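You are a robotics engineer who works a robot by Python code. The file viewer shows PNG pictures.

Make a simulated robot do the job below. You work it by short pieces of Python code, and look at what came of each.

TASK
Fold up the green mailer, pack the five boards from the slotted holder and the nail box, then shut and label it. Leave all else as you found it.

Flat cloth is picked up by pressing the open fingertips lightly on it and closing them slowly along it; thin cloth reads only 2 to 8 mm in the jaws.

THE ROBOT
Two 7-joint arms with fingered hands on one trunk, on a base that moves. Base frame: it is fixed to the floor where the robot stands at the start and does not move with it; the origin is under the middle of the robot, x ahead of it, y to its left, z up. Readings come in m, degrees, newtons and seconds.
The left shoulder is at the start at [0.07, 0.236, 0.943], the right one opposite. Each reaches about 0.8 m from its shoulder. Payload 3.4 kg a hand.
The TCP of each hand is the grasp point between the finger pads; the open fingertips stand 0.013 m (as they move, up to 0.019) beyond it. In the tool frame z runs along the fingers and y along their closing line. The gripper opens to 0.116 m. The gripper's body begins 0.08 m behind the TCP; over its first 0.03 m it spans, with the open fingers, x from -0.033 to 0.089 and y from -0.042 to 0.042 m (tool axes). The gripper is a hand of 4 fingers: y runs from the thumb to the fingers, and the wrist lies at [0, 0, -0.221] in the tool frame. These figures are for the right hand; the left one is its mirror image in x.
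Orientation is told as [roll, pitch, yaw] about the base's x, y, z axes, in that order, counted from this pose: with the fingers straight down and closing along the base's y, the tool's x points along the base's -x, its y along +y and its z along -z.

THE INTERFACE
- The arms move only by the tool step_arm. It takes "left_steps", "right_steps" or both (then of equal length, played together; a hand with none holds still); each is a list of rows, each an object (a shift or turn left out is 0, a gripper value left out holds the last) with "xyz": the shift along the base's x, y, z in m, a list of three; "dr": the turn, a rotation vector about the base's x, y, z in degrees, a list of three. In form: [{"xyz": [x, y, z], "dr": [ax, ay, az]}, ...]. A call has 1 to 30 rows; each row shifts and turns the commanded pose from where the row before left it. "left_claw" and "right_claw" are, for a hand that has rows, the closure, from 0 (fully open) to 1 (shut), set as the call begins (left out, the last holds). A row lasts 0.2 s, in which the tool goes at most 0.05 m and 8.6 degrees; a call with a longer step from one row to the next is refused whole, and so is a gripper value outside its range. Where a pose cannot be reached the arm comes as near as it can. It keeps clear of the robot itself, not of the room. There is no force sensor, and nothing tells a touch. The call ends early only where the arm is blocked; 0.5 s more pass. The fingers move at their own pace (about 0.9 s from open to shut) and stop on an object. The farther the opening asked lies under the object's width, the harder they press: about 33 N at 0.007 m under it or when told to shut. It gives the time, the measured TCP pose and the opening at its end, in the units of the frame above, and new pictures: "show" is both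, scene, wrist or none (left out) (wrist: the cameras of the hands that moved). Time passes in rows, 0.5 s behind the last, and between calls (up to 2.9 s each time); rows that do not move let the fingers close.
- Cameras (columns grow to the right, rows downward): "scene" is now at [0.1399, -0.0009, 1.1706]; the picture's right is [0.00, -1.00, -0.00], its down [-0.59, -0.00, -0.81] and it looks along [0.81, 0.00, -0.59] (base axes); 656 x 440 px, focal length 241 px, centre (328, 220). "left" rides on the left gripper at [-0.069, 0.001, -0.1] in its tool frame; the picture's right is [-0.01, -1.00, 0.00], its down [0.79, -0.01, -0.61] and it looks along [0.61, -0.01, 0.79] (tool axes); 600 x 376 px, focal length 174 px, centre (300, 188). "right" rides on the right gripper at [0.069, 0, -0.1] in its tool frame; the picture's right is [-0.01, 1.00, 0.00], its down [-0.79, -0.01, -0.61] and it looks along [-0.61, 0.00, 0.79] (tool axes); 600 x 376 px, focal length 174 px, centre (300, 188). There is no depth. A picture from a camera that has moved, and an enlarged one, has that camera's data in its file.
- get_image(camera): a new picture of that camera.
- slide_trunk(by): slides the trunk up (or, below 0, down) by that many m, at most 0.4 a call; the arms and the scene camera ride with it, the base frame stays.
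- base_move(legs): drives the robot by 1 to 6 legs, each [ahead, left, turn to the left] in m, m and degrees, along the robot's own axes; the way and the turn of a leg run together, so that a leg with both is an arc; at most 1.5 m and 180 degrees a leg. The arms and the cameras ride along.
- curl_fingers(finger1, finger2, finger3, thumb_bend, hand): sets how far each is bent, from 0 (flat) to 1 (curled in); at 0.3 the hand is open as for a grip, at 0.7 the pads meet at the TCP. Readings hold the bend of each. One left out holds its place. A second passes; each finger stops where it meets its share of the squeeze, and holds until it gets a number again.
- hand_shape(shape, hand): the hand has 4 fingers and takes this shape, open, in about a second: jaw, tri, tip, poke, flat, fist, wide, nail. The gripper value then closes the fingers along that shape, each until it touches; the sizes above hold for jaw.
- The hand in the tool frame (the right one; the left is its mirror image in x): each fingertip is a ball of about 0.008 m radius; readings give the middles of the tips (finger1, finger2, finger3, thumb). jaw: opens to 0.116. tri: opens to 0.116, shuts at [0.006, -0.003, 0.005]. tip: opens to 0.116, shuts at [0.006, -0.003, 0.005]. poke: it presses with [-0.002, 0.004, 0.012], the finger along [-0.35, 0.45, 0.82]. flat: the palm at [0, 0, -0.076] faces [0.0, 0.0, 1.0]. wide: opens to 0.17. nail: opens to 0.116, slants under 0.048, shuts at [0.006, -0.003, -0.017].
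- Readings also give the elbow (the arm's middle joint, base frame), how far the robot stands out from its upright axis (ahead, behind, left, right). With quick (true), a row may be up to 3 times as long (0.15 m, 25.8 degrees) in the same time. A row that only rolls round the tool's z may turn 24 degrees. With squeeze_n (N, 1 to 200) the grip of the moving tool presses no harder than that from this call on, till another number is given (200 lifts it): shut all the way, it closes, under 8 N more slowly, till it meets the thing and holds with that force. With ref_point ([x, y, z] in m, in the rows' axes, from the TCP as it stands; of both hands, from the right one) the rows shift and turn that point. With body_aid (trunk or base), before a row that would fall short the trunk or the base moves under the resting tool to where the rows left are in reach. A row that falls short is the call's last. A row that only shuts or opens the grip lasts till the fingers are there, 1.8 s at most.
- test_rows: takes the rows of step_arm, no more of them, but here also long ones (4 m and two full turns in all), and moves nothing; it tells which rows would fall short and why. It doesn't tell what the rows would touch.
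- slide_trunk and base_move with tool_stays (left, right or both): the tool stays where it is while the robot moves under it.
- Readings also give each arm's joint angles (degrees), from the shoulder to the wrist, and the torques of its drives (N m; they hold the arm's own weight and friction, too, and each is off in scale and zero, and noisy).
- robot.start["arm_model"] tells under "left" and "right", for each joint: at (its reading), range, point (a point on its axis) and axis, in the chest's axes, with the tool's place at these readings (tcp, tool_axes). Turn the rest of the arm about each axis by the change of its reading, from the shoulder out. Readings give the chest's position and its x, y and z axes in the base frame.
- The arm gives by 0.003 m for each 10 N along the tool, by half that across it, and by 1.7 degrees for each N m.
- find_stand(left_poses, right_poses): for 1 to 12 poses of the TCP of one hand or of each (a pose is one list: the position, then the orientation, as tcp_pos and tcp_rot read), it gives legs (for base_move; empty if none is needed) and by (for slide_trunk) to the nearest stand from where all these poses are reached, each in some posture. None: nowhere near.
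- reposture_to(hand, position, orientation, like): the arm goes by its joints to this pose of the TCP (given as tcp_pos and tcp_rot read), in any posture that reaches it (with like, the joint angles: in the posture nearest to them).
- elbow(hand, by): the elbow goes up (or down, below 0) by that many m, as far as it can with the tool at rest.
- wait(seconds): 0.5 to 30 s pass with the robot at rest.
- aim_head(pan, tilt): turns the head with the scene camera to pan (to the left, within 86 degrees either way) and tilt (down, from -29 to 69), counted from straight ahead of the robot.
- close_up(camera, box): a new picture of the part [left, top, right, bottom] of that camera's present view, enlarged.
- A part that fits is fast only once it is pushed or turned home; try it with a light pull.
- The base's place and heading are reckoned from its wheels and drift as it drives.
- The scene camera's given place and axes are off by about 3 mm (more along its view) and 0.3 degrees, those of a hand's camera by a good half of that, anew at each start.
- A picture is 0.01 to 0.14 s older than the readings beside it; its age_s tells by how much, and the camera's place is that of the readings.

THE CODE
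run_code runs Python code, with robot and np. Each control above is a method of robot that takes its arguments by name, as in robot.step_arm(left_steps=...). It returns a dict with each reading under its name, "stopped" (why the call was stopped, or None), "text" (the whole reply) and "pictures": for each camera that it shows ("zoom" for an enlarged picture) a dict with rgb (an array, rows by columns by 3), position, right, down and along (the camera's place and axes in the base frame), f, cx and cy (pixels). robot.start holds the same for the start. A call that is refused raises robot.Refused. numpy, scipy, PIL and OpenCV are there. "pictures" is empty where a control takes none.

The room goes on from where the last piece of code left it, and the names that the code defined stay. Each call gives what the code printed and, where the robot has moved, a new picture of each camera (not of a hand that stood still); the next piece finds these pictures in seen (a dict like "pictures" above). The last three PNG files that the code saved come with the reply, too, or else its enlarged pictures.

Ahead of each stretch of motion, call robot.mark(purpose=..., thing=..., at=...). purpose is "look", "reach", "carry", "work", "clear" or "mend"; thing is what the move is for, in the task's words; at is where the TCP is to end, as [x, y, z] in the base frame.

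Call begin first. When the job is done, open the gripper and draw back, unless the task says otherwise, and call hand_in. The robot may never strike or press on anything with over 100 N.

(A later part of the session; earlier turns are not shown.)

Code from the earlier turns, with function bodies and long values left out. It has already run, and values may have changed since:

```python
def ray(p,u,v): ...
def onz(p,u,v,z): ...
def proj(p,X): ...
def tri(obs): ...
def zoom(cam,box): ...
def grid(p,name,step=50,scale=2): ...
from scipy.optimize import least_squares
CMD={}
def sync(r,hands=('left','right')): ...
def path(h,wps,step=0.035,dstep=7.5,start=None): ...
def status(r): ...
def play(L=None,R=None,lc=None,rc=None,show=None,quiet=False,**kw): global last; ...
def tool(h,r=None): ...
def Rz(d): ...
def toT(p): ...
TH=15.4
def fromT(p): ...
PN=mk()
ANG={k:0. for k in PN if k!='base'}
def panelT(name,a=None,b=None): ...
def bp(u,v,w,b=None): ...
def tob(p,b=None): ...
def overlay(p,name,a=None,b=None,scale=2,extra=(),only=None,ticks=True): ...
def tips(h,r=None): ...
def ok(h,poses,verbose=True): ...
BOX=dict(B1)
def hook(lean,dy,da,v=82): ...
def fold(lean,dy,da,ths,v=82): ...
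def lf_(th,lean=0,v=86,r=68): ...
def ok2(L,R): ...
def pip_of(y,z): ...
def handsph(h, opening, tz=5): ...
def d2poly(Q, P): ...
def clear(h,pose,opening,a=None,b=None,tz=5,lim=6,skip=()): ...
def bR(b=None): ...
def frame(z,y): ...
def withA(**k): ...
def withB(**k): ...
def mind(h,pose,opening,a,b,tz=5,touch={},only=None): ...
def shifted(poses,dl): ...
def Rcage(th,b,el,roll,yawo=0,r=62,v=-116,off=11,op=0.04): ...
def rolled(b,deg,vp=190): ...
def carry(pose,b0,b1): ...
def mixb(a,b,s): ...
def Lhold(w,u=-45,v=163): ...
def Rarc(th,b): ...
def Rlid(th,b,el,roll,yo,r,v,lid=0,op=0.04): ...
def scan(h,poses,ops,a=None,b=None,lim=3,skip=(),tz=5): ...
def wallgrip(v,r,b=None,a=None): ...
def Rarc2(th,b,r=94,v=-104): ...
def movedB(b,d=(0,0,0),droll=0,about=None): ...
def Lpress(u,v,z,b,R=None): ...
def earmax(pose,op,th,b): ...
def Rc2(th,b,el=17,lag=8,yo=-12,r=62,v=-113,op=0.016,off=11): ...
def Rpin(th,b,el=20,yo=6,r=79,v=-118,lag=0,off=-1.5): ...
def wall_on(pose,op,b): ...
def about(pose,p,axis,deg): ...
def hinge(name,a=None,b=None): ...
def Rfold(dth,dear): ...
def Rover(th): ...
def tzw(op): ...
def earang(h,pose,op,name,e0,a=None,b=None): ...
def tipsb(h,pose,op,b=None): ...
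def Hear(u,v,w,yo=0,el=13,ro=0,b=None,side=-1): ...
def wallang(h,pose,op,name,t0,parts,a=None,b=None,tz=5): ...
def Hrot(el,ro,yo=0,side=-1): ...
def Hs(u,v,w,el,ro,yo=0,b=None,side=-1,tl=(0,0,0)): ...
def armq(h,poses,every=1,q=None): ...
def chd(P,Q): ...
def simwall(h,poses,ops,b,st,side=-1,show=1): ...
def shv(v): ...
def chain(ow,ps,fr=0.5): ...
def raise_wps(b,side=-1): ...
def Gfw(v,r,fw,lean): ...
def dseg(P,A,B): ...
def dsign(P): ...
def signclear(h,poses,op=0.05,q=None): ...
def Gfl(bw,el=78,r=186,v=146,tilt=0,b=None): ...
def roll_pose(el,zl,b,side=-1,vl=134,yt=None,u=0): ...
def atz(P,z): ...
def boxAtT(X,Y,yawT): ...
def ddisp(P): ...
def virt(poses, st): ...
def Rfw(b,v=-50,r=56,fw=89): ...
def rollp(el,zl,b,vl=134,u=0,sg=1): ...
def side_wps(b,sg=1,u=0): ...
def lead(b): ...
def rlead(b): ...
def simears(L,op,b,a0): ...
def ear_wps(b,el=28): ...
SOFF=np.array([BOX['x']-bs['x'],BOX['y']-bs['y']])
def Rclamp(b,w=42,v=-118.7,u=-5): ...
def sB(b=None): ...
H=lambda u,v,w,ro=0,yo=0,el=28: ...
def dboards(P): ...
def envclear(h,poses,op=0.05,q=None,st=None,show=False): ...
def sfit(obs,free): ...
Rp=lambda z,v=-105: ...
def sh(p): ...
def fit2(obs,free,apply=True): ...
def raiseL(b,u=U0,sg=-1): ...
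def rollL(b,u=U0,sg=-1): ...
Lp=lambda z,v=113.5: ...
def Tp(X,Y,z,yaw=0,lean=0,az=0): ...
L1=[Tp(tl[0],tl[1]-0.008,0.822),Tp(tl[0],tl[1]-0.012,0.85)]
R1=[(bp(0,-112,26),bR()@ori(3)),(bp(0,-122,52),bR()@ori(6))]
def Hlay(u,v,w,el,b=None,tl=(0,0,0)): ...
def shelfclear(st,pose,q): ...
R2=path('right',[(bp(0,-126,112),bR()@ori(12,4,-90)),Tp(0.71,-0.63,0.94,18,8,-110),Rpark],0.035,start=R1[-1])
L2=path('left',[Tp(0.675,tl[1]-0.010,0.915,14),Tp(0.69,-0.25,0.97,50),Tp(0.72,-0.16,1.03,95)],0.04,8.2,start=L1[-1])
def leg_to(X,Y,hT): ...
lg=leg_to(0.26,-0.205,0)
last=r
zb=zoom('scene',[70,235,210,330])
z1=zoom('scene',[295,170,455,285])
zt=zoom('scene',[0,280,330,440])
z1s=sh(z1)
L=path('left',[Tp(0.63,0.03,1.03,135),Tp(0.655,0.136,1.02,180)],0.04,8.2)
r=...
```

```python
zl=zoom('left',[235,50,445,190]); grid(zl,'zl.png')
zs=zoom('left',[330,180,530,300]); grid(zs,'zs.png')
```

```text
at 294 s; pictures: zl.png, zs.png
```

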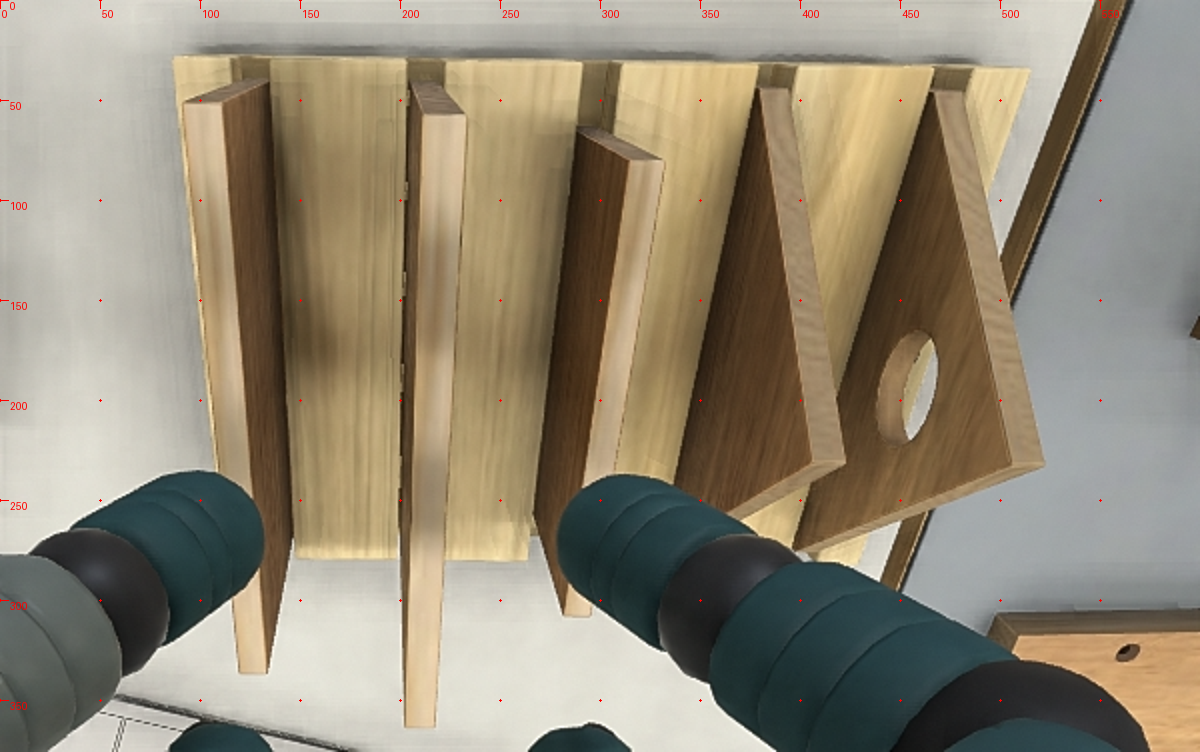

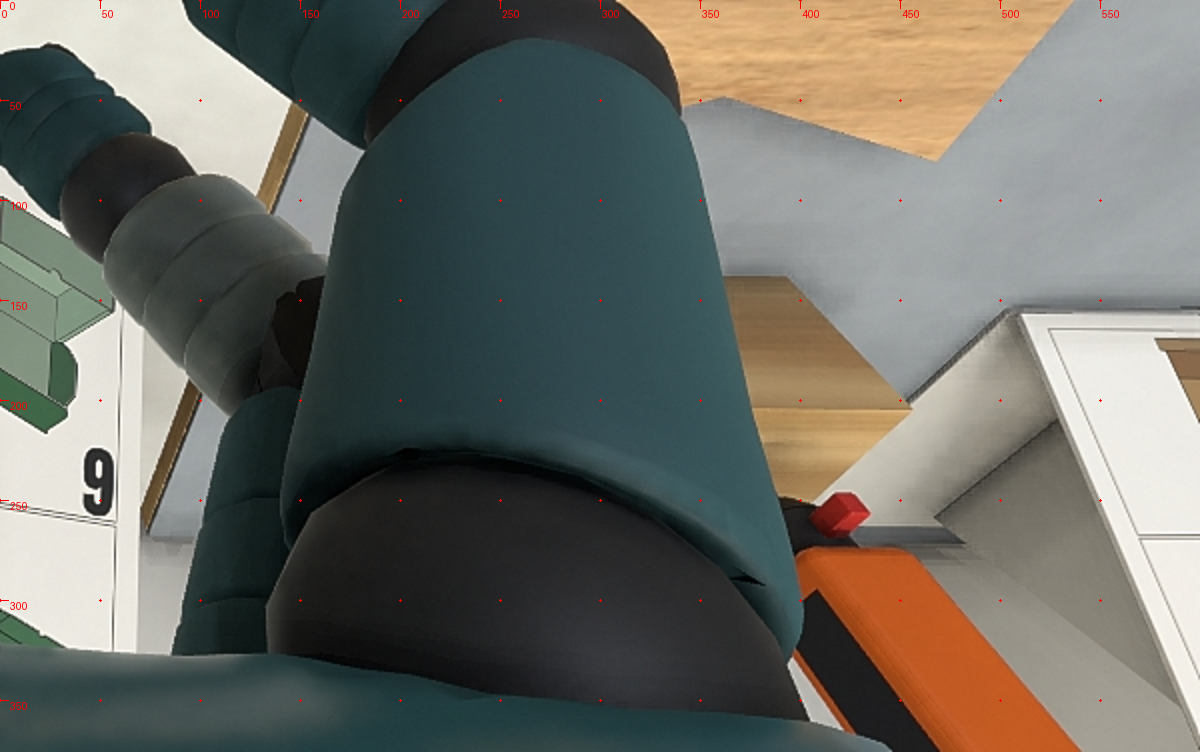

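```python
zbs=sh(zb)
def T2(a,b_):
    X,e=tri([(zl,a[0]/2,a[1]/2),(zbs,b_[0]/2,b_[1]/2)]); return toT(X),round(float(e[0])*1000,1)
pts={'b1fr':((184,103),(897,577)),'b1fl':((224,104),(862,581)),'b1br':((240,673),(995,84)),'b1bl':((267,673),(966,87)),
'b2fr':((423,113),(615,579)),'b2fl':((466,114),(579,584)),'b2br':((405,726),(757,65)),'b2bl':((435,726),(726,68)),
'b3fr':((630,159),(535,623)),'b3fl':((665,160),(503,628)),'b3br':((564,615),(659,200)),'b3bl':((590,615),(632,203)),
'b4r':((811,461),(326,391)),'b4l':((846,461),(291,397)),'b5r':((1011,464),(119,423)),'b5l':((1046,464),(85,429)),
'b4base':((759,88),(510,768)),'b5base':((932,90),(320,798)),'hfr':((173,57),(1133,680)),'hfl':((1030,68),(213,835))}
PT={}
for k,(a,b_) in pts.items(): PT[k],e=T2(a,b_); print(k,np.round(PT[k],4),e)
def onX(p,u,v,X):
    o,d=ray(p,u/2,v/2); o=toT(o); d=toT(d); return o+d*(X-o[0])/d[0]
def onY(p,u,v,Y):
    o,d=ray(p,u/2,v/2); o=toT(o); d=toT(d); return o+d*(Y-o[1])/d[1]
Xf=PT['hfr'][0]
for px in [(1175,702),(1097,708),(918,736),(705,772),(523,805),(337,836)]: print(np.round(onX(zbs,*px,Xf),4))
print('hole',[np.round(onY(zbs,*px,PT['b5r'][1]),4) for px in [(292,443),(290,561),(248,500)]])
```

```text
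b1fr [0.5996 0.0978 0.9047] 1.8
b1fl [0.5999 0.1054 0.9049] 2.0
b1br [0.7304 0.0979 0.904 ] 1.2
b1bl [0.7309 0.1054 0.9036] 1.4
b2fr [0.5993 0.1427 0.93  ] 2.0
b2fl [0.5993 0.1499 0.9303] 2.0
b2br [0.7314 0.1437 0.9267] 1.1
b2bl [0.7321 0.1516 0.926 ] 1.3
b3fr [0.6094 0.1877 0.8899] 2.0
b3fl [0.6096 0.1952 0.8895] 2.2
b3br [0.7221 0.19   0.885 ] 1.5
b3bl [0.7232 0.1979 0.8834] 1.7
b4r [0.6661 0.2349 0.9117] 2.0
b4l [0.6662 0.2431 0.9112] 2.1
b5r [0.6658 0.2798 0.9126] 2.2
b5l [0.666  0.2881 0.9119] 2.4
b4base [0.5995 0.2322 0.8262] 2.2
b5base [0.5994 0.2753 0.8287] 2.5
hfr [0.5947 0.0815 0.8245] 2.0
hfl [0.5945 0.2973 0.8302] 2.6
[0.5947 0.0774 0.8078]
[0.5947 0.0943 0.8136]
[0.5947 0.1373 0.8161]
[0.5947 0.1884 0.817 ]
[0.5947 0.2324 0.8161]
[0.5947 0.2753 0.8172]
hole [array([0.6808, 0.2798, 0.8648]), array([0.654 , 0.2798, 0.8532]), array([0.6637, 0.2798, 0.871 ])]
at 294 s; pictures: none, as the robot has not moved
```

```python
L=path('left',[Tp(0.664,0.146,0.962,180.5)],0.03)
robot.mark(purpose='reach',thing='board 1 of 5',at=[float(x) for x in Tp(0.664,0.146,0.922)[0]])
r=play(L=L,lc=1-0.032/0.116,show='wrist'); pl2=r['pictures']['left']
zl2=zoom('left',[205,35,495,235]); grid(zl2,'zl.png')
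```

```text
t 295.1 stopped None
left [0.6005 0.3188 0.963 ] [0.0, 0.1, -164.0] err mm [-0.9  1.7  1. ] deg 0.1 open 0.0319 elb [0.3053, 0.3957, 1.2188] q [95.9, 82.6, -101.4, 117.9, -92.1, 84.5, 125.9]
right [ 0.9117 -0.4412  0.9517] [6.5, -7.4, 34.8] err mm [-2.2  0.6  1.2] deg 0.1 open 0.1154 elb [0.6078, -0.5519, 1.209] q [87.4, 73.0, -94.4, 77.4, -80.9, 77.6, 73.0]
chest [0.311, -0.1266, 1.2137]
at 295 s; pictures: scene, left, zl.png
```

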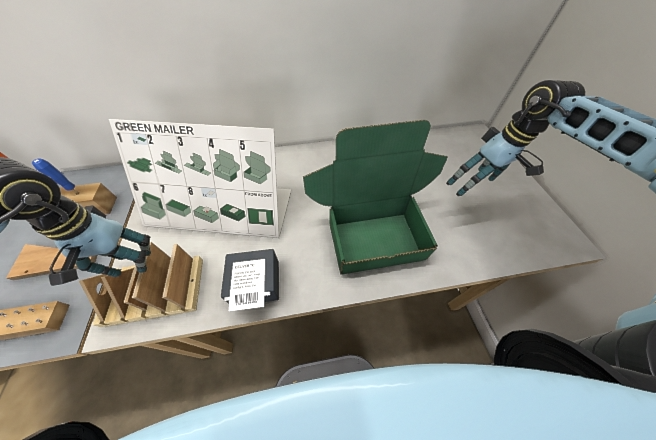

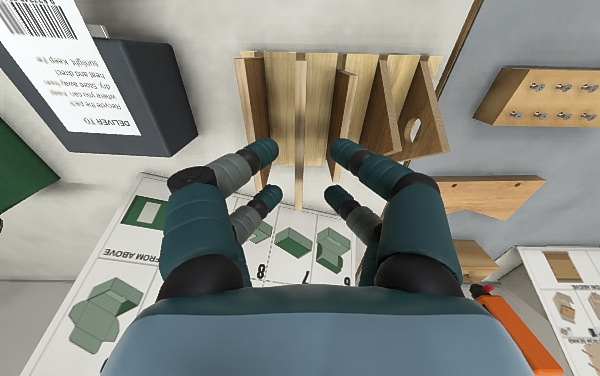

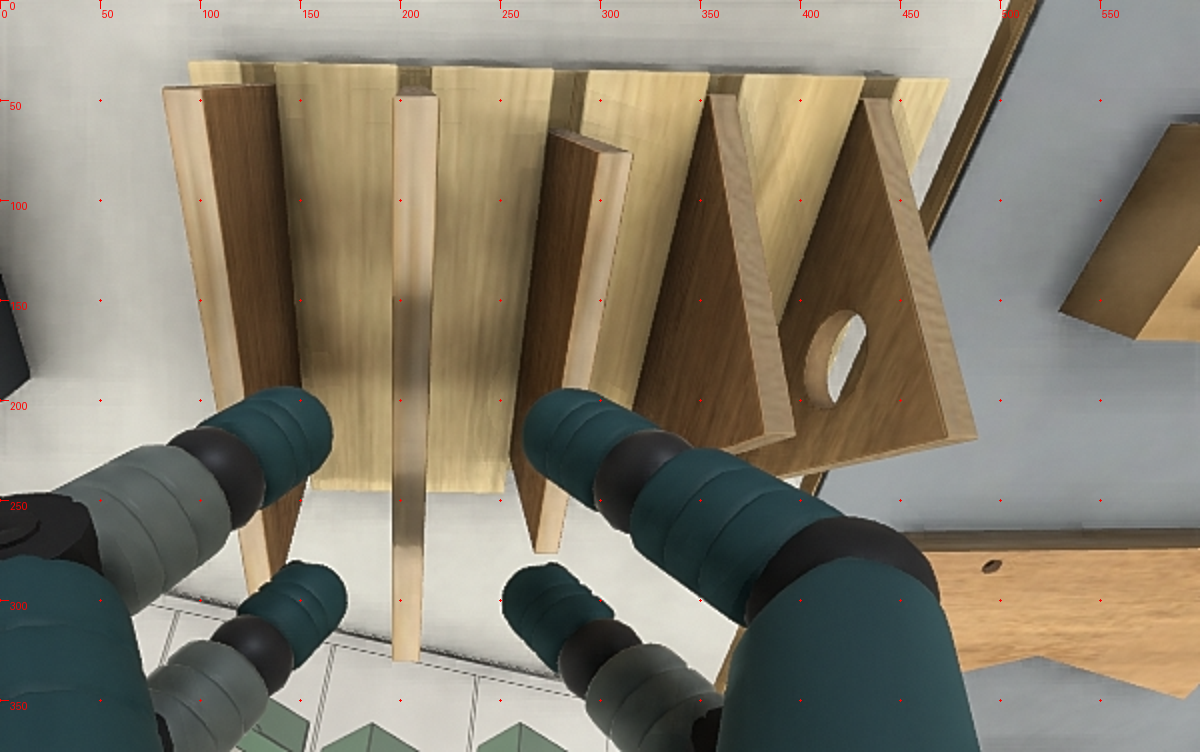

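```python
p2={'b2br':(392,660),'b2bl':(419,660),'b2fr':(393,96),'b2fl':(438,96),'b1fr':(162,89),'b1fl':(203,90),'b3fr':(599,152),'b3fl':(633,153),'b3br':(535,552),'b3bl':(558,552),'b4r':(764,434),'b4l':(795,434),'b5r':(946,439),'b5l':(977,439),'hfr':(189,61),'hfl':(948,78)}
def shf(p,d):
    q=dict(p); q['position']=np.array(p['position'])+d; return q
def allpts(x):
    out={};res=[]
    s=shf(zb,x[:3]/1000); h2=shf(zl2,x[3:6]/1000)
    for k,(a,b_) in pts.items():
        ob=[(zl,a[0]/2,a[1]/2),(s,b_[0]/2,b_[1]/2)]+([(h2,p2[k][0]/2,p2[k][1]/2)] if k in p2 else [])
        X,e=tri(ob); out[k]=toT(X); res+=list(e*1000)
    # holder's bottom corner lies on the table; tops are level
    res.append((onX(s,1175,702,out['hfr'][0])[2]-0.8005)*1000); res.append((onX(s,280,856,out['hfl'][0])[2]-0.8005)*1000)
    res+=list(x[3:6]/0.7)+list((x[:3]-np.r_[SOFF*1000,0])/6)
    return out,np.array(res)
s_=least_squares(lambda x:allpts(x)[1],np.zeros(6)); PT,res=allpts(s_.x); print(np.round(s_.x,1),np.round(np.abs(res).max(),1),np.round(res[-8:-6],1))
for k in PT: 
    h=toT(tri([(zl,pts[k][0][0]/2,pts[k][0][1]/2),(zl2,p2[k][0]/2,p2[k][1]/2)])[0]) if k in p2 else None
    print(k,np.round(PT[k],4),None if h is None else np.round(h,4))
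s=shf(zb,s_.x[:3]/1000)
print([round(onX(s,*px,PT['hfr'][0])[2],4) for px in [(1175,702),(1097,708),(918,736),(705,772),(523,805),(337,836),(280,856)]])
print('hole',[np.round(onY(zl2,*px,PT['b5r'][1]),4) for px in [(850,310),(820,408),(867,345),(805,370)]])
```

```text
[-7.6  2.3  4.6 -1.2  0.4 -0.8] 1.7 [-0.3  0.8]
b1fr [0.5978 0.0982 0.9046] [0.5981 0.1002 0.9149]
b1fl [0.5979 0.106  0.9046] [0.5982 0.1072 0.9131]
b1br [0.7279 0.0984 0.9057] None
b1bl [0.7282 0.1058 0.9055] None
b2fr [0.5975 0.1436 0.9296] [0.5982 0.1431 0.93  ]
b2fl [0.5975 0.1509 0.9298] [0.5984 0.1508 0.925 ]
b2br [0.7273 0.1432 0.9304] [0.7199 0.1428 0.94  ]
b2bl [0.7279 0.1509 0.9299] [0.7201 0.1501 0.9397]
b3fr [0.6078 0.189  0.8888] [0.6126 0.2    0.8403]
b3fl [0.608  0.1968 0.8881] [0.6109 0.2038 0.8612]
b3br [0.7181 0.1889 0.8893] [0.7107 0.1856 0.9021]
b3bl [0.7191 0.1968 0.8877] [0.7111 0.1928 0.9014]
b4r [0.6632 0.2342 0.9147] [0.6609 0.2301 0.9222]
b4l [0.6634 0.2423 0.9141] [0.6618 0.239  0.9198]
b5r [0.6638 0.2801 0.9141] [0.6623 0.2757 0.9198]
b5l [0.6643 0.289  0.9128] [0.6628 0.2844 0.9185]
b4base [0.5979 0.2346 0.8232] None
b5base [0.5981 0.2792 0.8241] None
hfr [0.5928 0.0821 0.8229] [0.5934 0.0831 0.8297]
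hfl [0.5932 0.3024 0.8246] [0.5936 0.3066 0.8179]
[np.float64(0.8002), np.float64(0.8062), np.float64(0.8087), np.float64(0.8096), np.float64(0.8087), np.float64(0.8098), np.float64(0.8023)]
hole [array([0.6506, 0.2801, 0.8575]), array([0.6799, 0.2801, 0.8625]), array([0.6566, 0.2801, 0.8716]), array([0.673 , 0.2801, 0.8468])]
at 295 s; pictures: none, as the robot has not moved
```

```python
print('tip px',[np.round(proj(zl2,t)*2) for t in tips('left')])
G=Tp(0.6635,0.1450,0.916,180.2)
L=path('left',[G],0.025)
r=play(L=L,quiet=True)
r=play(L=[G],lc=1.0); print(r['left_fingertips']); zg=r['left_tcp_pos'][2]; Gact=tool('left')
if 0.003<r['left_opening']<0.016:
    robot.mark(purpose='carry',thing='board 1 of 5',at=[float(x) for x in bp(5,-40,100)])
    L=[atz(G,z) for z in (0.924,0.938,0.96,0.99,1.02,1.04)]
    r=play(L=L,show='both'); print(r['left_fingertips'])
    zb2=zoom('scene',[0,170,210,330]); grid(zb2,'zb.png')
```

```text
tip px [array([281., 428.]), array([303., 595.]), array([532., 595.]), array([554., 428.])]
t 297.6 stopped None
left [0.6001 0.3175 0.9169] [0.0, 0.1, -164.1] err mm [-1.1  1.5  0.9] deg 0.3 open 0.0038 elb [0.3139, 0.3955, 1.2116] q [91.3, 80.9, -106.0, 116.2, -96.5, 76.5, 126.6]
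right [ 0.9118 -0.4411  0.9516] [6.5, -7.4, 34.8] err mm [-2.1  0.7  1.1] deg 0.1 open 0.1154 elb [0.6095, -0.5536, 1.2108] q [87.0, 72.9, -94.6, 77.3, -80.8, 77.1, 72.9]
chest [0.3102, -0.1262, 1.2175]
[[-0.0195, 0.0102, 0.0037], [0.0195, 0.0096, 0.0041], [0.0193, -0.0081, 0.0037], [-0.0187, -0.0079, 0.0036]]
t 299.3 stopped None
left [0.5999 0.3167 1.042 ] [0.0, 0.2, -164.0] err mm [-1.3  0.7  2. ] deg 0.4 open 0.0041 elb [0.304, 0.3947, 1.2297] q [101.0, 82.4, -93.2, 117.7, -85.2, 95.9, 126.2]
right [ 0.9118 -0.4412  0.9516] [6.5, -7.4, 34.8] err mm [-2.1  0.6  1.1] deg 0.1 open 0.1154 elb [0.6095, -0.5536, 1.2108] q [87.0, 72.9, -94.6, 77.3, -80.8, 77.1, 72.9]
chest [0.3101, -0.1263, 1.2175]
[[-0.019, 0.0089, 0.0044], [0.0188, 0.0097, 0.0039], [0.0193, -0.0081, 0.0037], [-0.0184, -0.0066, 0.0039]]
at 299 s; pictures: scene, left, zb.png
```

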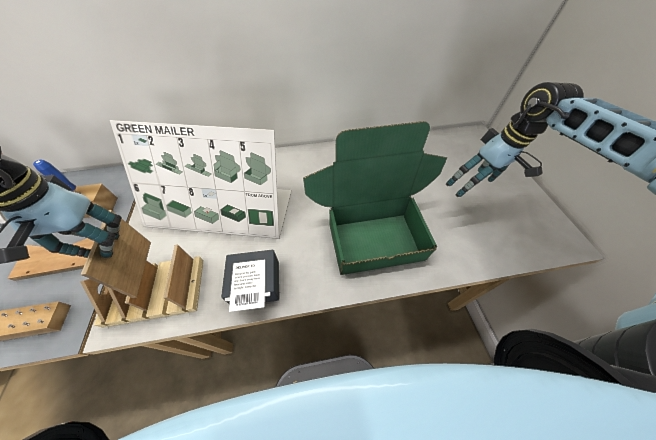

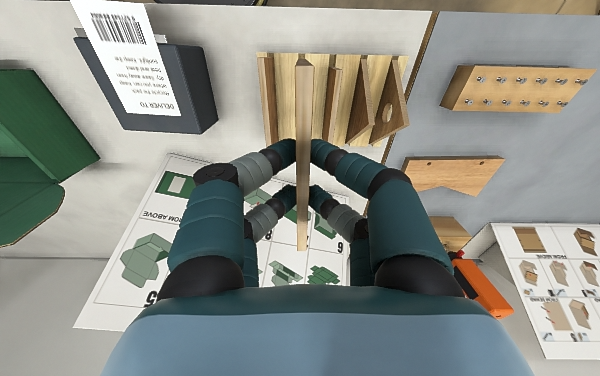

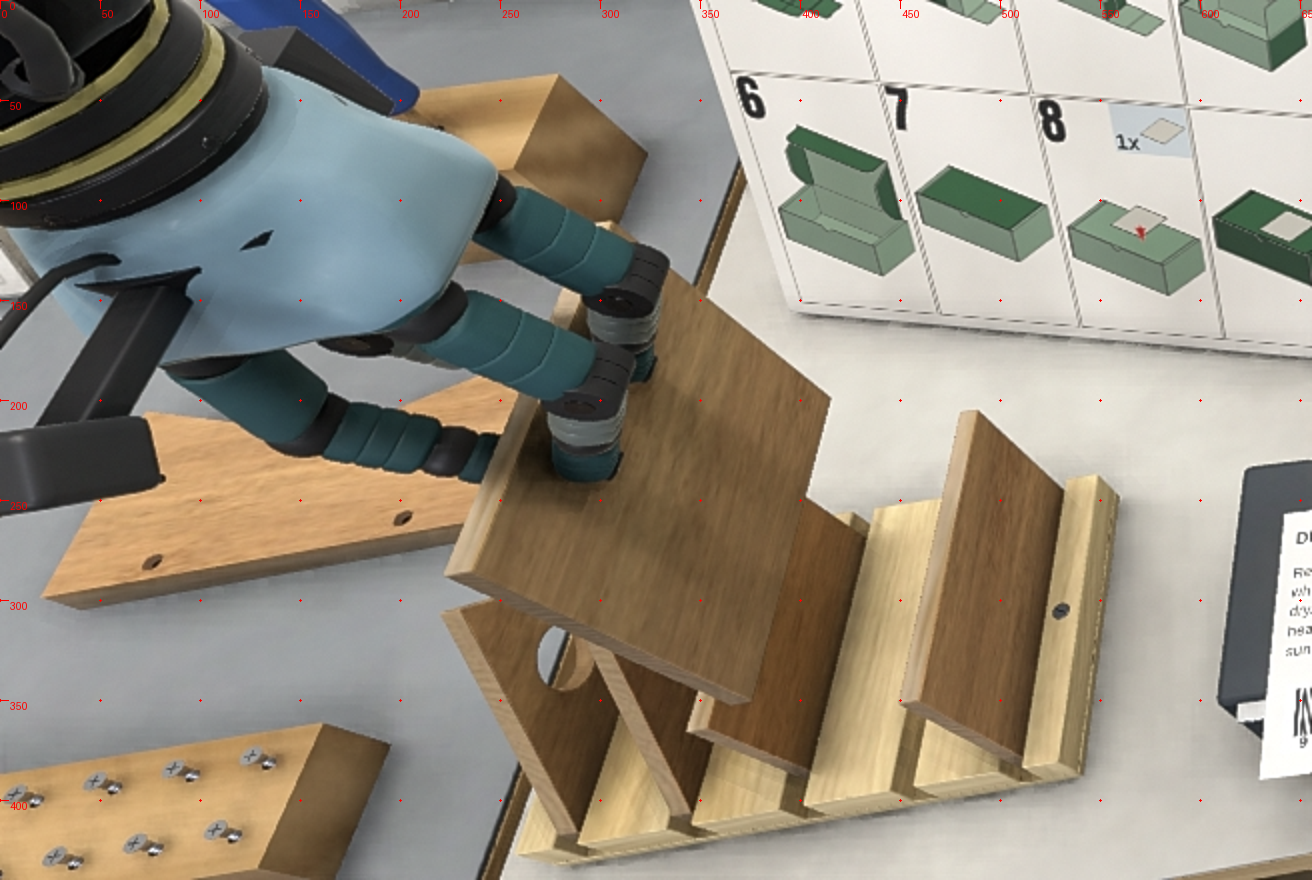

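```python
SO3=s_.x[:3]/1000
def on_tooly(p,px,py,y,h='left'):
    t,R=tool(h); o,d=ray(p,px/2,py/2); o=R.T@(o-t); d=R.T@d; return np.round((o+d*(y-o[1])/d[1])*1000,1)
for px in [(472,571),(750,700),(830,399),(612,221)]: print(on_tooly(shf(zb2,SO3),*px,0.0045),on_tooly(sh(zb2),*px,0.0045))
print(zg-0.808)
for op in (0.008,0.03,0.065): print(op,pip_of(op*500+8,5))
zl3=zoom('left',[250,40,360,260]); grid(zl3,'zl.png')
```

```text
[-67.4   4.5 -17.5] [-62.4   4.5 -14.6]
[-67.3   4.5 105.6] [-62.2   4.5 107.9]
[ 61.1   4.5 106.2] [ 65.5   4.5 108.6]
[ 61.4   4.5 -17.8] [ 65.8   4.5 -14.9]
0.1089
0.008 (array([ 22., -79.]), array([ 40.9601, -38.1893]))
0.03 (array([ 22., -79.]), array([ 46.6146, -41.3287]))
0.065 (array([ 22., -79.]), array([ 52.2244, -45.661 ]))
at 299 s; pictures: zl.png
```

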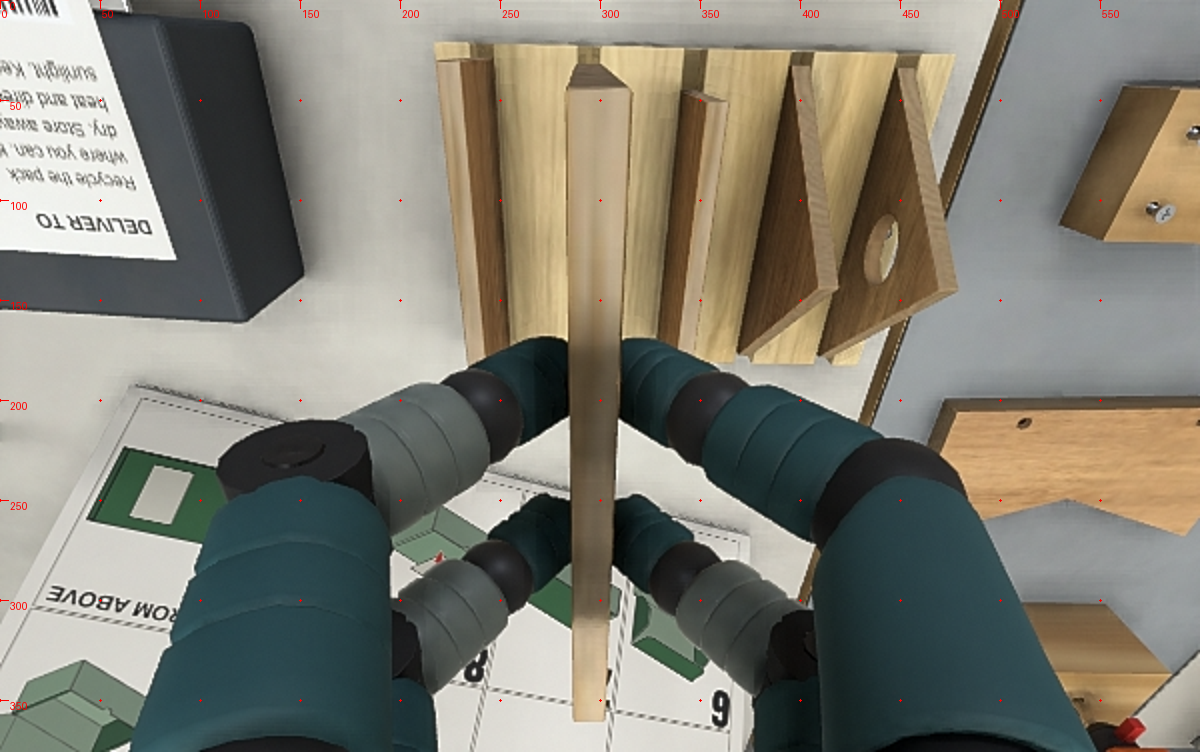

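```python
OPL=0.06; EL=58; UB=5
def lay_plan(zb_,H,v0,w0,wf,u=UB,Heff=None,el=EL):
    # zb_: tool z of the board's bottom edge (m); H: height (mm); pivot at (v0,w0); wf: surface under the fingertips
    piv=(0,-0.0035,zb_); Heff=Heff or H
    car=[Tp(0.668,0.02,CMD['left'][0][2],177,6,90),Hlay(u-18,150,106,68,tl=piv),Hlay(u-8,-10,100,61,tl=piv)]
    down=[Hlay(u-2,v0+18,w0+48,el,tl=piv)+(0.04,),Hlay(u,v0+2,w0+12,el,tl=piv)+(0.022,),Hlay(u,v0,w0+1,el,tl=piv)+(0.008,)]
    al=np.radians(el-15); rr=np.array([np.cos(al),np.sin(al)]); nn=np.array([-np.sin(al),np.cos(al)])
    tipl=(0,-(OPL/2+0.008),0.005); arc=[]
    for g in np.arange(37,0,-6.5):
        E=np.array([v0,w0])+Heff*np.array([np.cos(np.radians(g)),np.sin(np.radians(g))]); t=E-14*rr-8.6*nn
        stop=t[1]<=wf+10.5; t[1]=max(t[1],wf+10.5); arc.append(Hlay(u,t[0],t[1],el,tl=tipl))
        if stop: break
    out=[Hlay(u,v,wf+10.5,el,tl=tipl) for v in np.linspace(t[0],v0+Heff+13,5)[1:]]
    return car,down,arc+out
def bpts(zb_,H,xw=0.0645):
    return np.array([[x,y,z] for x in (-xw,xw) for y in (-0.004,0.004) for z in np.linspace(zb_,zb_-H/1000,5)])
def heldclear(poses,B):
    out=[]
    for p,R in poses:
        W=p+B@R.T; best=(round(float(min(ddisp(W).min(),dsign(W).min()))*1000),'disp/sign')
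        for k in PN:
            Rk,t=panelT(k); d=d2poly((W-t)@Rk,np.array(PN[k][2])/1000).min()*1000
            if d<best[0]: best=(round(float(d),1),k)
        out.append(best)
    return out
car,down,lay=lay_plan(0.1075,123,-100,0,0)
Lc_=path('left',car+down,0.045,7)
print(len(Lc_),heldclear(Lc_,bpts(0.1075,123)))
scan('left',Lc_,0.008,lim=8); scan('left',lay,OPL,lim=8)
print([np.round(tob(p[0]+p[1]@np.array([0,-0.038,0.005])))[1:].tolist() for p in [Lc_[-1]]+lay])
print(ok('left',Lc_+lay),envclear('left',Lc_+lay,0.03,show=5).min(0))
```

```text
20 [(117, 'disp/sign'), (79, 'disp/sign'), (51, 'disp/sign'), (43, 'disp/sign'), (39, 'disp/sign'), (35, 'disp/sign'), (53, 'disp/sign'), (46.7, 'flL'), (30.3, 'roL'), (17.0, 'roL'), (24.3, 'fw'), (24.4, 'fw'), (25.0, 'fw'), (18.8, 'fw'), (19.1, 'bw'), (15.9, 'bw'), (10.1, 'iwR'), (0.6, 'iwR'), (0.0, 'iwR'), (0.7, 'base')]
  left 4 base:f3tip+2,f3mid+7,thtip+2,thmid+7 table:f3tip+6
  left 5 base:f3tip+2,f3mid+7,thtip+2,thmid+7 table:f3tip+6
  left 6 base:f3tip+2,f3mid+7,thtip+2,thmid+7 table:f3tip+6
  left 7 base:f3tip+2,f3mid+7,thtip+2,thmid+7 table:f3tip+6
  left 8 base:f3tip+2,f3mid+7,thtip+2,thmid+7 table:f3tip+6
[[-16.0, 70.0], [-6.0, 58.0], [2.0, 47.0], [8.0, 34.0], [13.0, 21.0], [16.0, 10.0], [21.0, 10.0], [26.0, 10.0], [31.0, 10.0], [36.0, 10.0]]
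0 [101.  77. -93. 119. -83.  94. 131.] elb [0.42 0.29 1.23] wr [0.66 0.11 1.26] [0.229 0.168 0.086 0.   ]
5 [ 96.  49. -92. 116. -80.  77. 155.] elb [0.53 0.22 1.24] wr [ 0.68 -0.05  1.24] [0.162 0.122 0.159 0.   ]
10 [ 90.  18. -92.  95. -85.  63. 166.] elb [0.6  0.09 1.22] wr [ 0.7 -0.2  1.2] [0.154 0.166 0.2   0.   ]
15 [ 80.  -9. -94.  64. -87.  53. 160.] elb [ 0.6  -0.04  1.17] wr [ 0.71 -0.32  1.13] [0.187 0.204 0.184 0.   ]
20 [ 73. -13. -96.  54. -88.  49. 154.] elb [ 0.58 -0.06  1.14] wr [ 0.71 -0.33  1.07] [0.172 0.165 0.169 0.   ]
25 [ 69.  -9. -99.  56. -89.  45. 151.] elb [ 0.58 -0.04  1.12] wr [ 0.71 -0.3   1.03] [0.145 0.127 0.139 0.   ]
28 [ 69.  -6. -99.  60. -90.  44. 152.] elb [ 0.58 -0.02  1.12] wr [ 0.71 -0.29  1.03] [0.138 0.123 0.13  0.   ]
True [0.1384 0.1159 0.0854 0.    ]
at 299 s; pictures: scene
```

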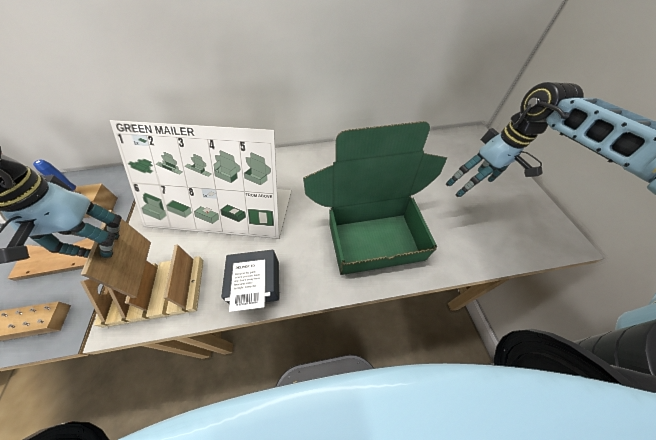

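```python
ANG.update(roR=90,iwR=90,roL=90,iwL=90)
La=path('left',car+down[:1],0.045,7)
r=play(L=La,show='both'); print(r['left_fingertips'])
pl=r['pictures']['left']; overlay(pl,'l.png',only=['base','bw','roR','roL','fw'])
t,R=tool('left'); z1=zoom('scene',[295,170,455,285]); overlay(sh(z1),'z1.png',only=['fw'],extra=[t+R@p for p in bpts(0.1075,123)[[0,4,5,9,10,14,15,19]]])
```

```text
t 303.2 stopped None
left [ 0.7988 -0.2346  0.9458] [31.7, 0.0, -164.5] err mm [ 0.3 -1.   1. ] deg 0.3 open 0.0041 elb [0.5833, 0.1233, 1.1712] q [79.5, -8.4, -93.1, 65.0, -88.7, 53.8, 160.4]
right [ 0.912  -0.4416  0.9515] [6.5, -7.4, 34.8] err mm [-1.9  0.2  1. ] deg 0.1 open 0.1154 elb [0.6065, -0.5504, 1.209] q [86.9, 73.1, -94.6, 77.7, -81.0, 76.8, 73.2]
chest [0.312, -0.1276, 1.2198]
[[-0.019, 0.0089, 0.0044], [0.0188, 0.0097, 0.0039], [0.0193, -0.0081, 0.0037], [-0.0193, -0.0074, 0.0031]]
at 303 s; pictures: scene, left, l.png, z1.png
```

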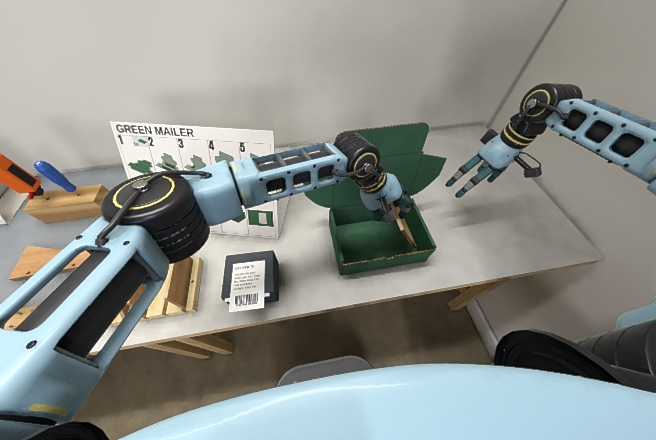

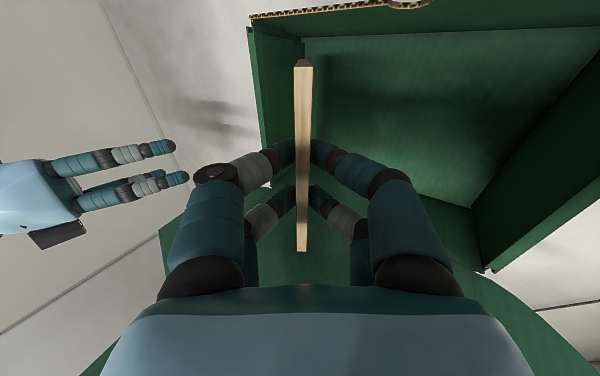

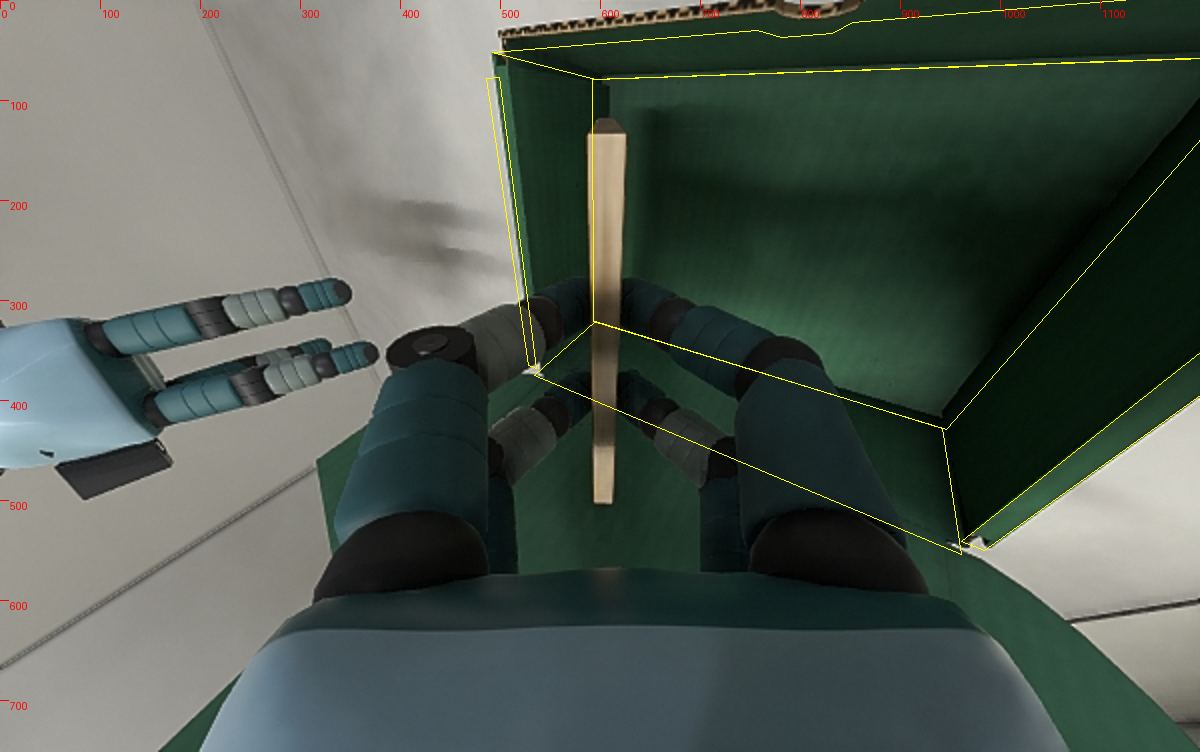

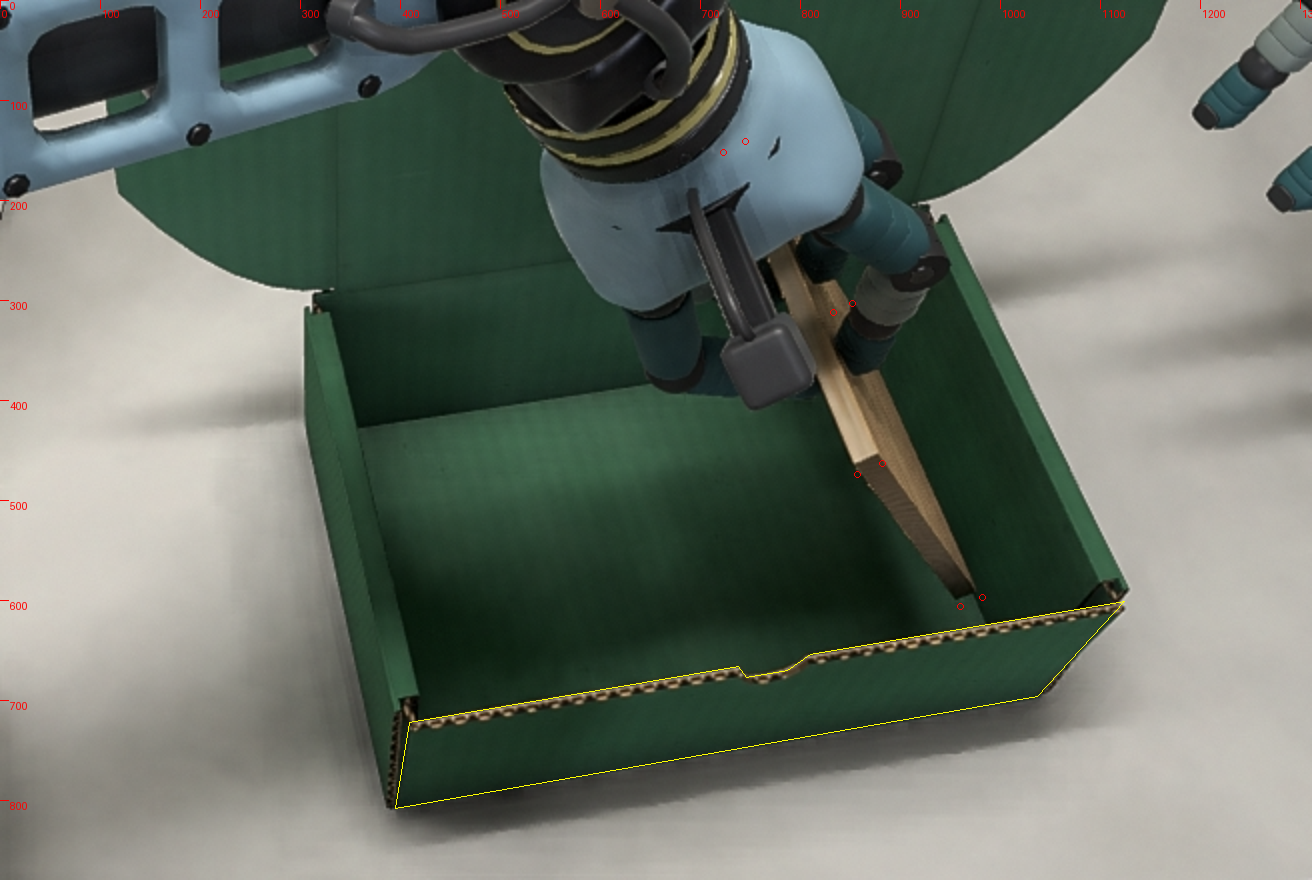

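```python
b_old=dict(BOX)
fit2([(pl,'fw',-161.5,-119.5,501,37,-1.5),(pl,'bw',162,-119.5,536,371,-1.5),(pl,'bw',162,119.5,958,543,-1.5),(pl,'base',80,113,941,415),(pl,'base',-80,-113,609,81)],['x','y','yaw']); print(tob(bp(0,0,0),b_old))
UB=2
car,down,lay=lay_plan(0.1075,123,-100,0,0,u=UB)
Lb=path('left',down[1:],0.045,7)
if ok('left',Lb+lay):
    r=play(L=Lb); 
    r=play(L=[Lb[-1]]*2+lay[:4],lc=1-OPL/0.116,show='both')
    z1=zoom('scene',[320,190,450,285]); grid(z1,'z1.png')
```

```text
{'x': 0.7836, 'y': -0.207, 'yaw': 15.5} res [3.3 1.4 4.7 3.6 5.2]
[-4.2  1.7  0. ]
t 304.4 stopped None
left [ 0.7979 -0.2519  0.8984] [31.9, 0.2, -164.6] err mm [ 0.  -1.1  0.6] deg 0.2 open 0.0041 elb [0.577, 0.1001, 1.1399] q [74.7, -13.0, -95.5, 57.8, -90.1, 50.1, 157.5]
right [ 0.9124 -0.4407  0.9511] [6.5, -7.4, 34.8] err mm [-1.5  1.1  0.6] deg 0.1 open 0.1154 elb [0.6061, -0.5537, 1.2071] q [86.5, 73.2, -93.1, 77.9, -81.4, 77.9, 73.4]
chest [0.3119, -0.1284, 1.2146]
t 307.9 stopped None
left [ 0.7884 -0.2211  0.8505] [31.9, 0.1, -164.6] err mm [-1.6  1.4  1.2] deg 0.2 open 0.0598 elb [0.5683, 0.1213, 1.1218] q [70.3, -7.6, -98.6, 61.4, -92.2, 45.7, 156.1]
right [ 0.9127 -0.4407  0.9509] [6.6, -7.4, 34.8] err mm [-1.2  1.1  0.4] deg 0.0 open 0.1154 elb [0.6061, -0.5537, 1.2071] q [86.5, 73.2, -93.1, 77.9, -81.3, 77.9, 73.4]
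chest [0.3123, -0.1284, 1.2146]
at 308 s; pictures: scene, left, z1.png
```

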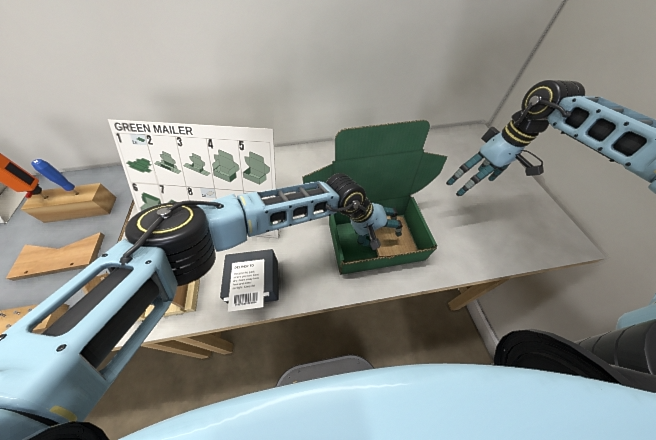

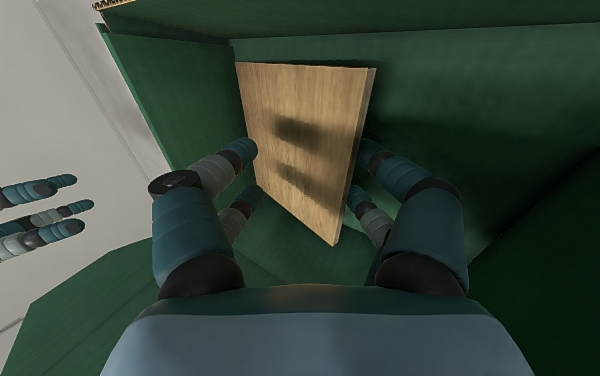

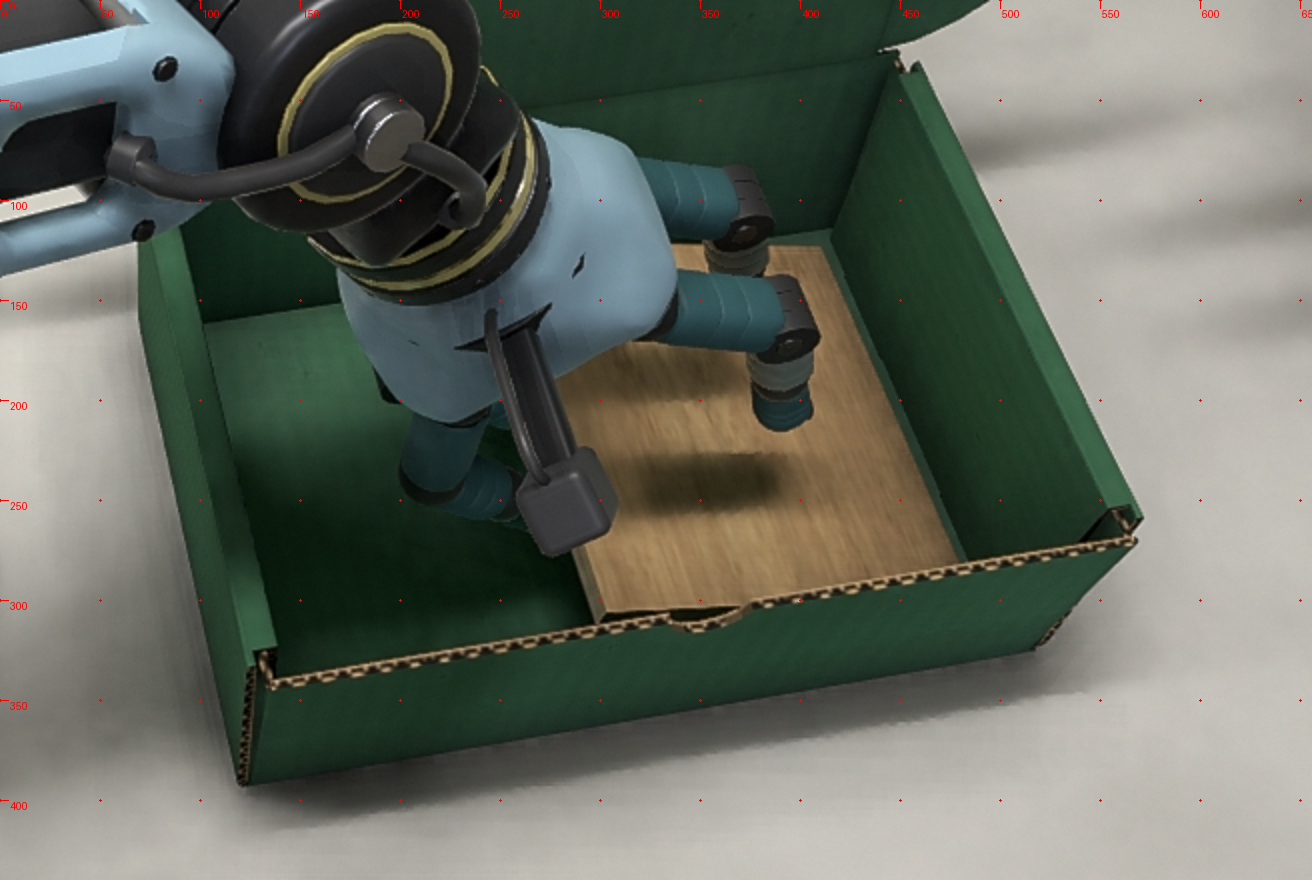

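```python
def back_path(start,Gpre):
    u=UB
    return path('left',[Hlay(u-2,28,75,64)+(0.03,),Hlay(u-14,70,135,74),Tp(0.668,-0.12,0.965,174,6,90),Gpre],0.045,7,start=start)
G1=Tp(0.663,0.1005,0.891,180.2); G1p=atz(G1,0.945)
Lr=back_path(lay[-1],Tp(0.663,0.07,0.96,180))+[G1p]
scan('left',Lr,OPL,lim=8); print(ok('left',lay[4:]+Lr),envclear('left',Lr,0.06).min(0))
r=play(L=lay[4:]+Lr[:2],show='both')
pl=r['pictures']['left']; grid(pl,'l.png')
```

```text
left 1 iwL:f3prox+8,thprox+8
True [ 0.1213  0.0563 -0.008   0.    ]
t 309.9 stopped None
left [ 0.7757 -0.178   0.88  ] [25.9, 0.2, -164.5] err mm [-0.5  2.   1.2] deg 0.2 open 0.0598 elb [0.577, 0.1608, 1.1494] q [77.1, -0.2, -99.1, 73.8, -93.0, 52.7, 163.3]
right [ 0.9127 -0.4408  0.9508] [6.6, -7.4, 34.8] err mm [-1.2  1.   0.3] deg 0.0 open 0.1154 elb [0.6061, -0.5537, 1.2071] q [86.5, 73.2, -93.1, 77.8, -81.3, 77.9, 73.3]
chest [0.3124, -0.1282, 1.2146]
at 310 s; pictures: scene, left, l.png
```

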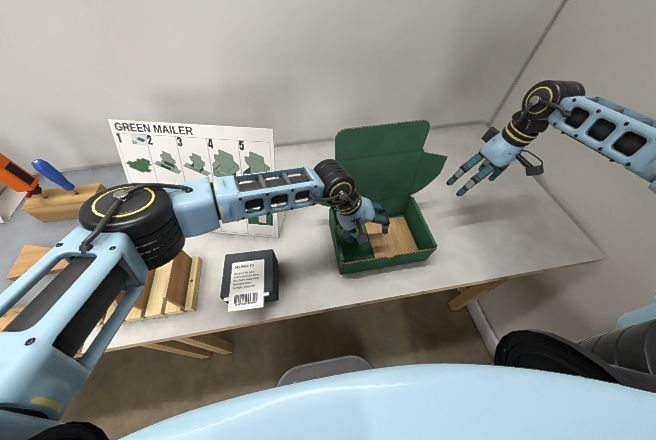

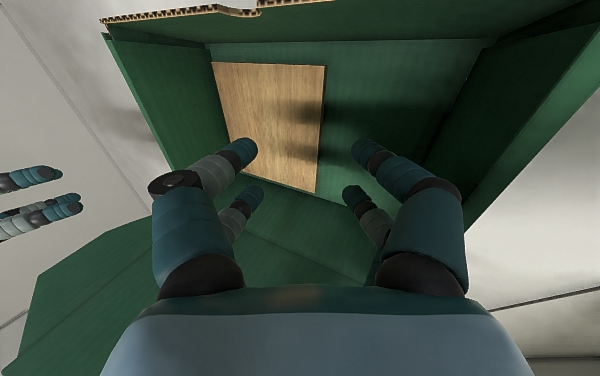

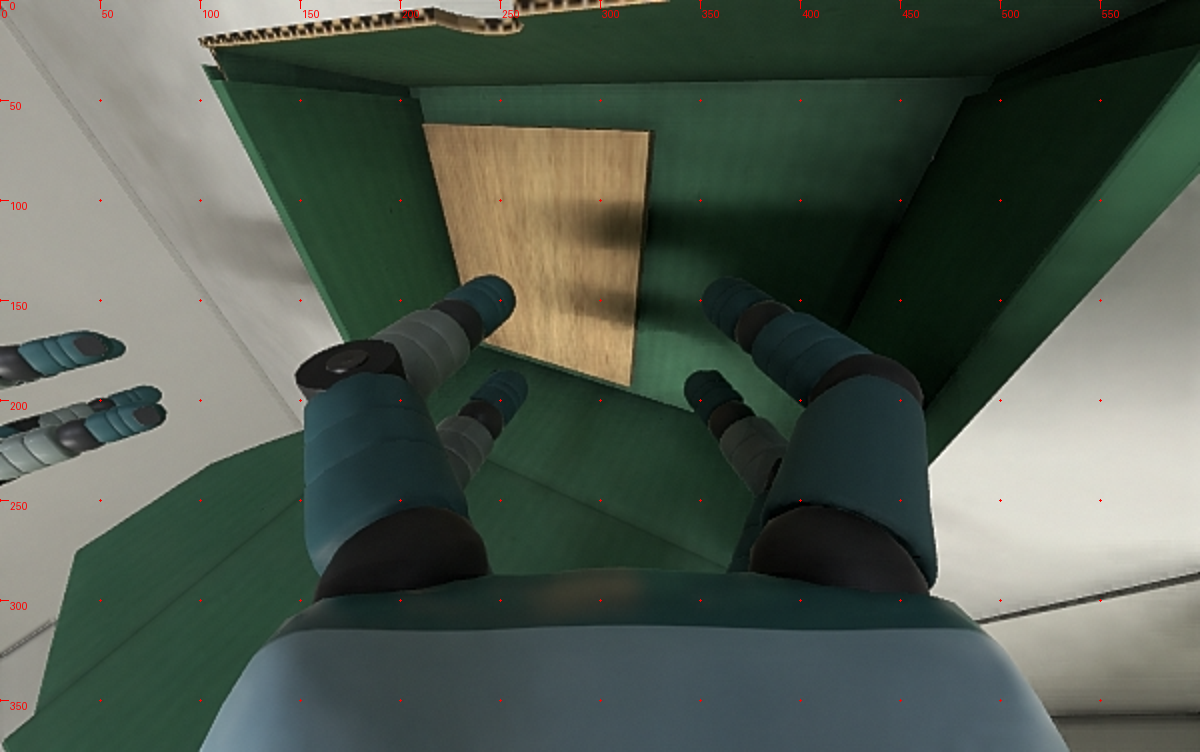

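```python
def onw(p,px,py,w): return tob(onz(p,px/2,py/2,BOX['z']+w/1000))
print('board',[onw(pl,*q,8) for q in [(423,124),(649,131),(630,386),(487,344)]])
print('floor',[onw(pl,*q,0) for q in [(410,87),(993,76),(422,100),(965,97),(690,410),(480,348),(445,215),(870,275)]])
print('rim',[onw(pl,*q,81) for q in [(200,42),(433,13),(521,27)]])
```

```text
board [array([ -62.5, -104.7,    8. ]), array([-62.5,  17.6,   8. ]), array([66.1, 17.9,  8. ]), array([ 67.3, -94.3,   8. ])]
floor [array([ -77.5, -116.5,    0. ]), array([-77.5, 116.5,   0. ]), array([ -72.3, -110.1,    0. ]), array([-72.8, 112.6,   0. ]), array([77.4, 55.3,  0. ]), array([  80.3, -111.3,    0. ]), array([ -16.6, -113.9,    0. ]), array([-18.2, 111. ,   0. ])]
rim [array([ -85.8, -116.5,   81. ]), array([-86.1, -10.8,  81. ]), array([-82.6,  13.1,  81. ])]
at 310 s; pictures: none, as the robot has not moved
```

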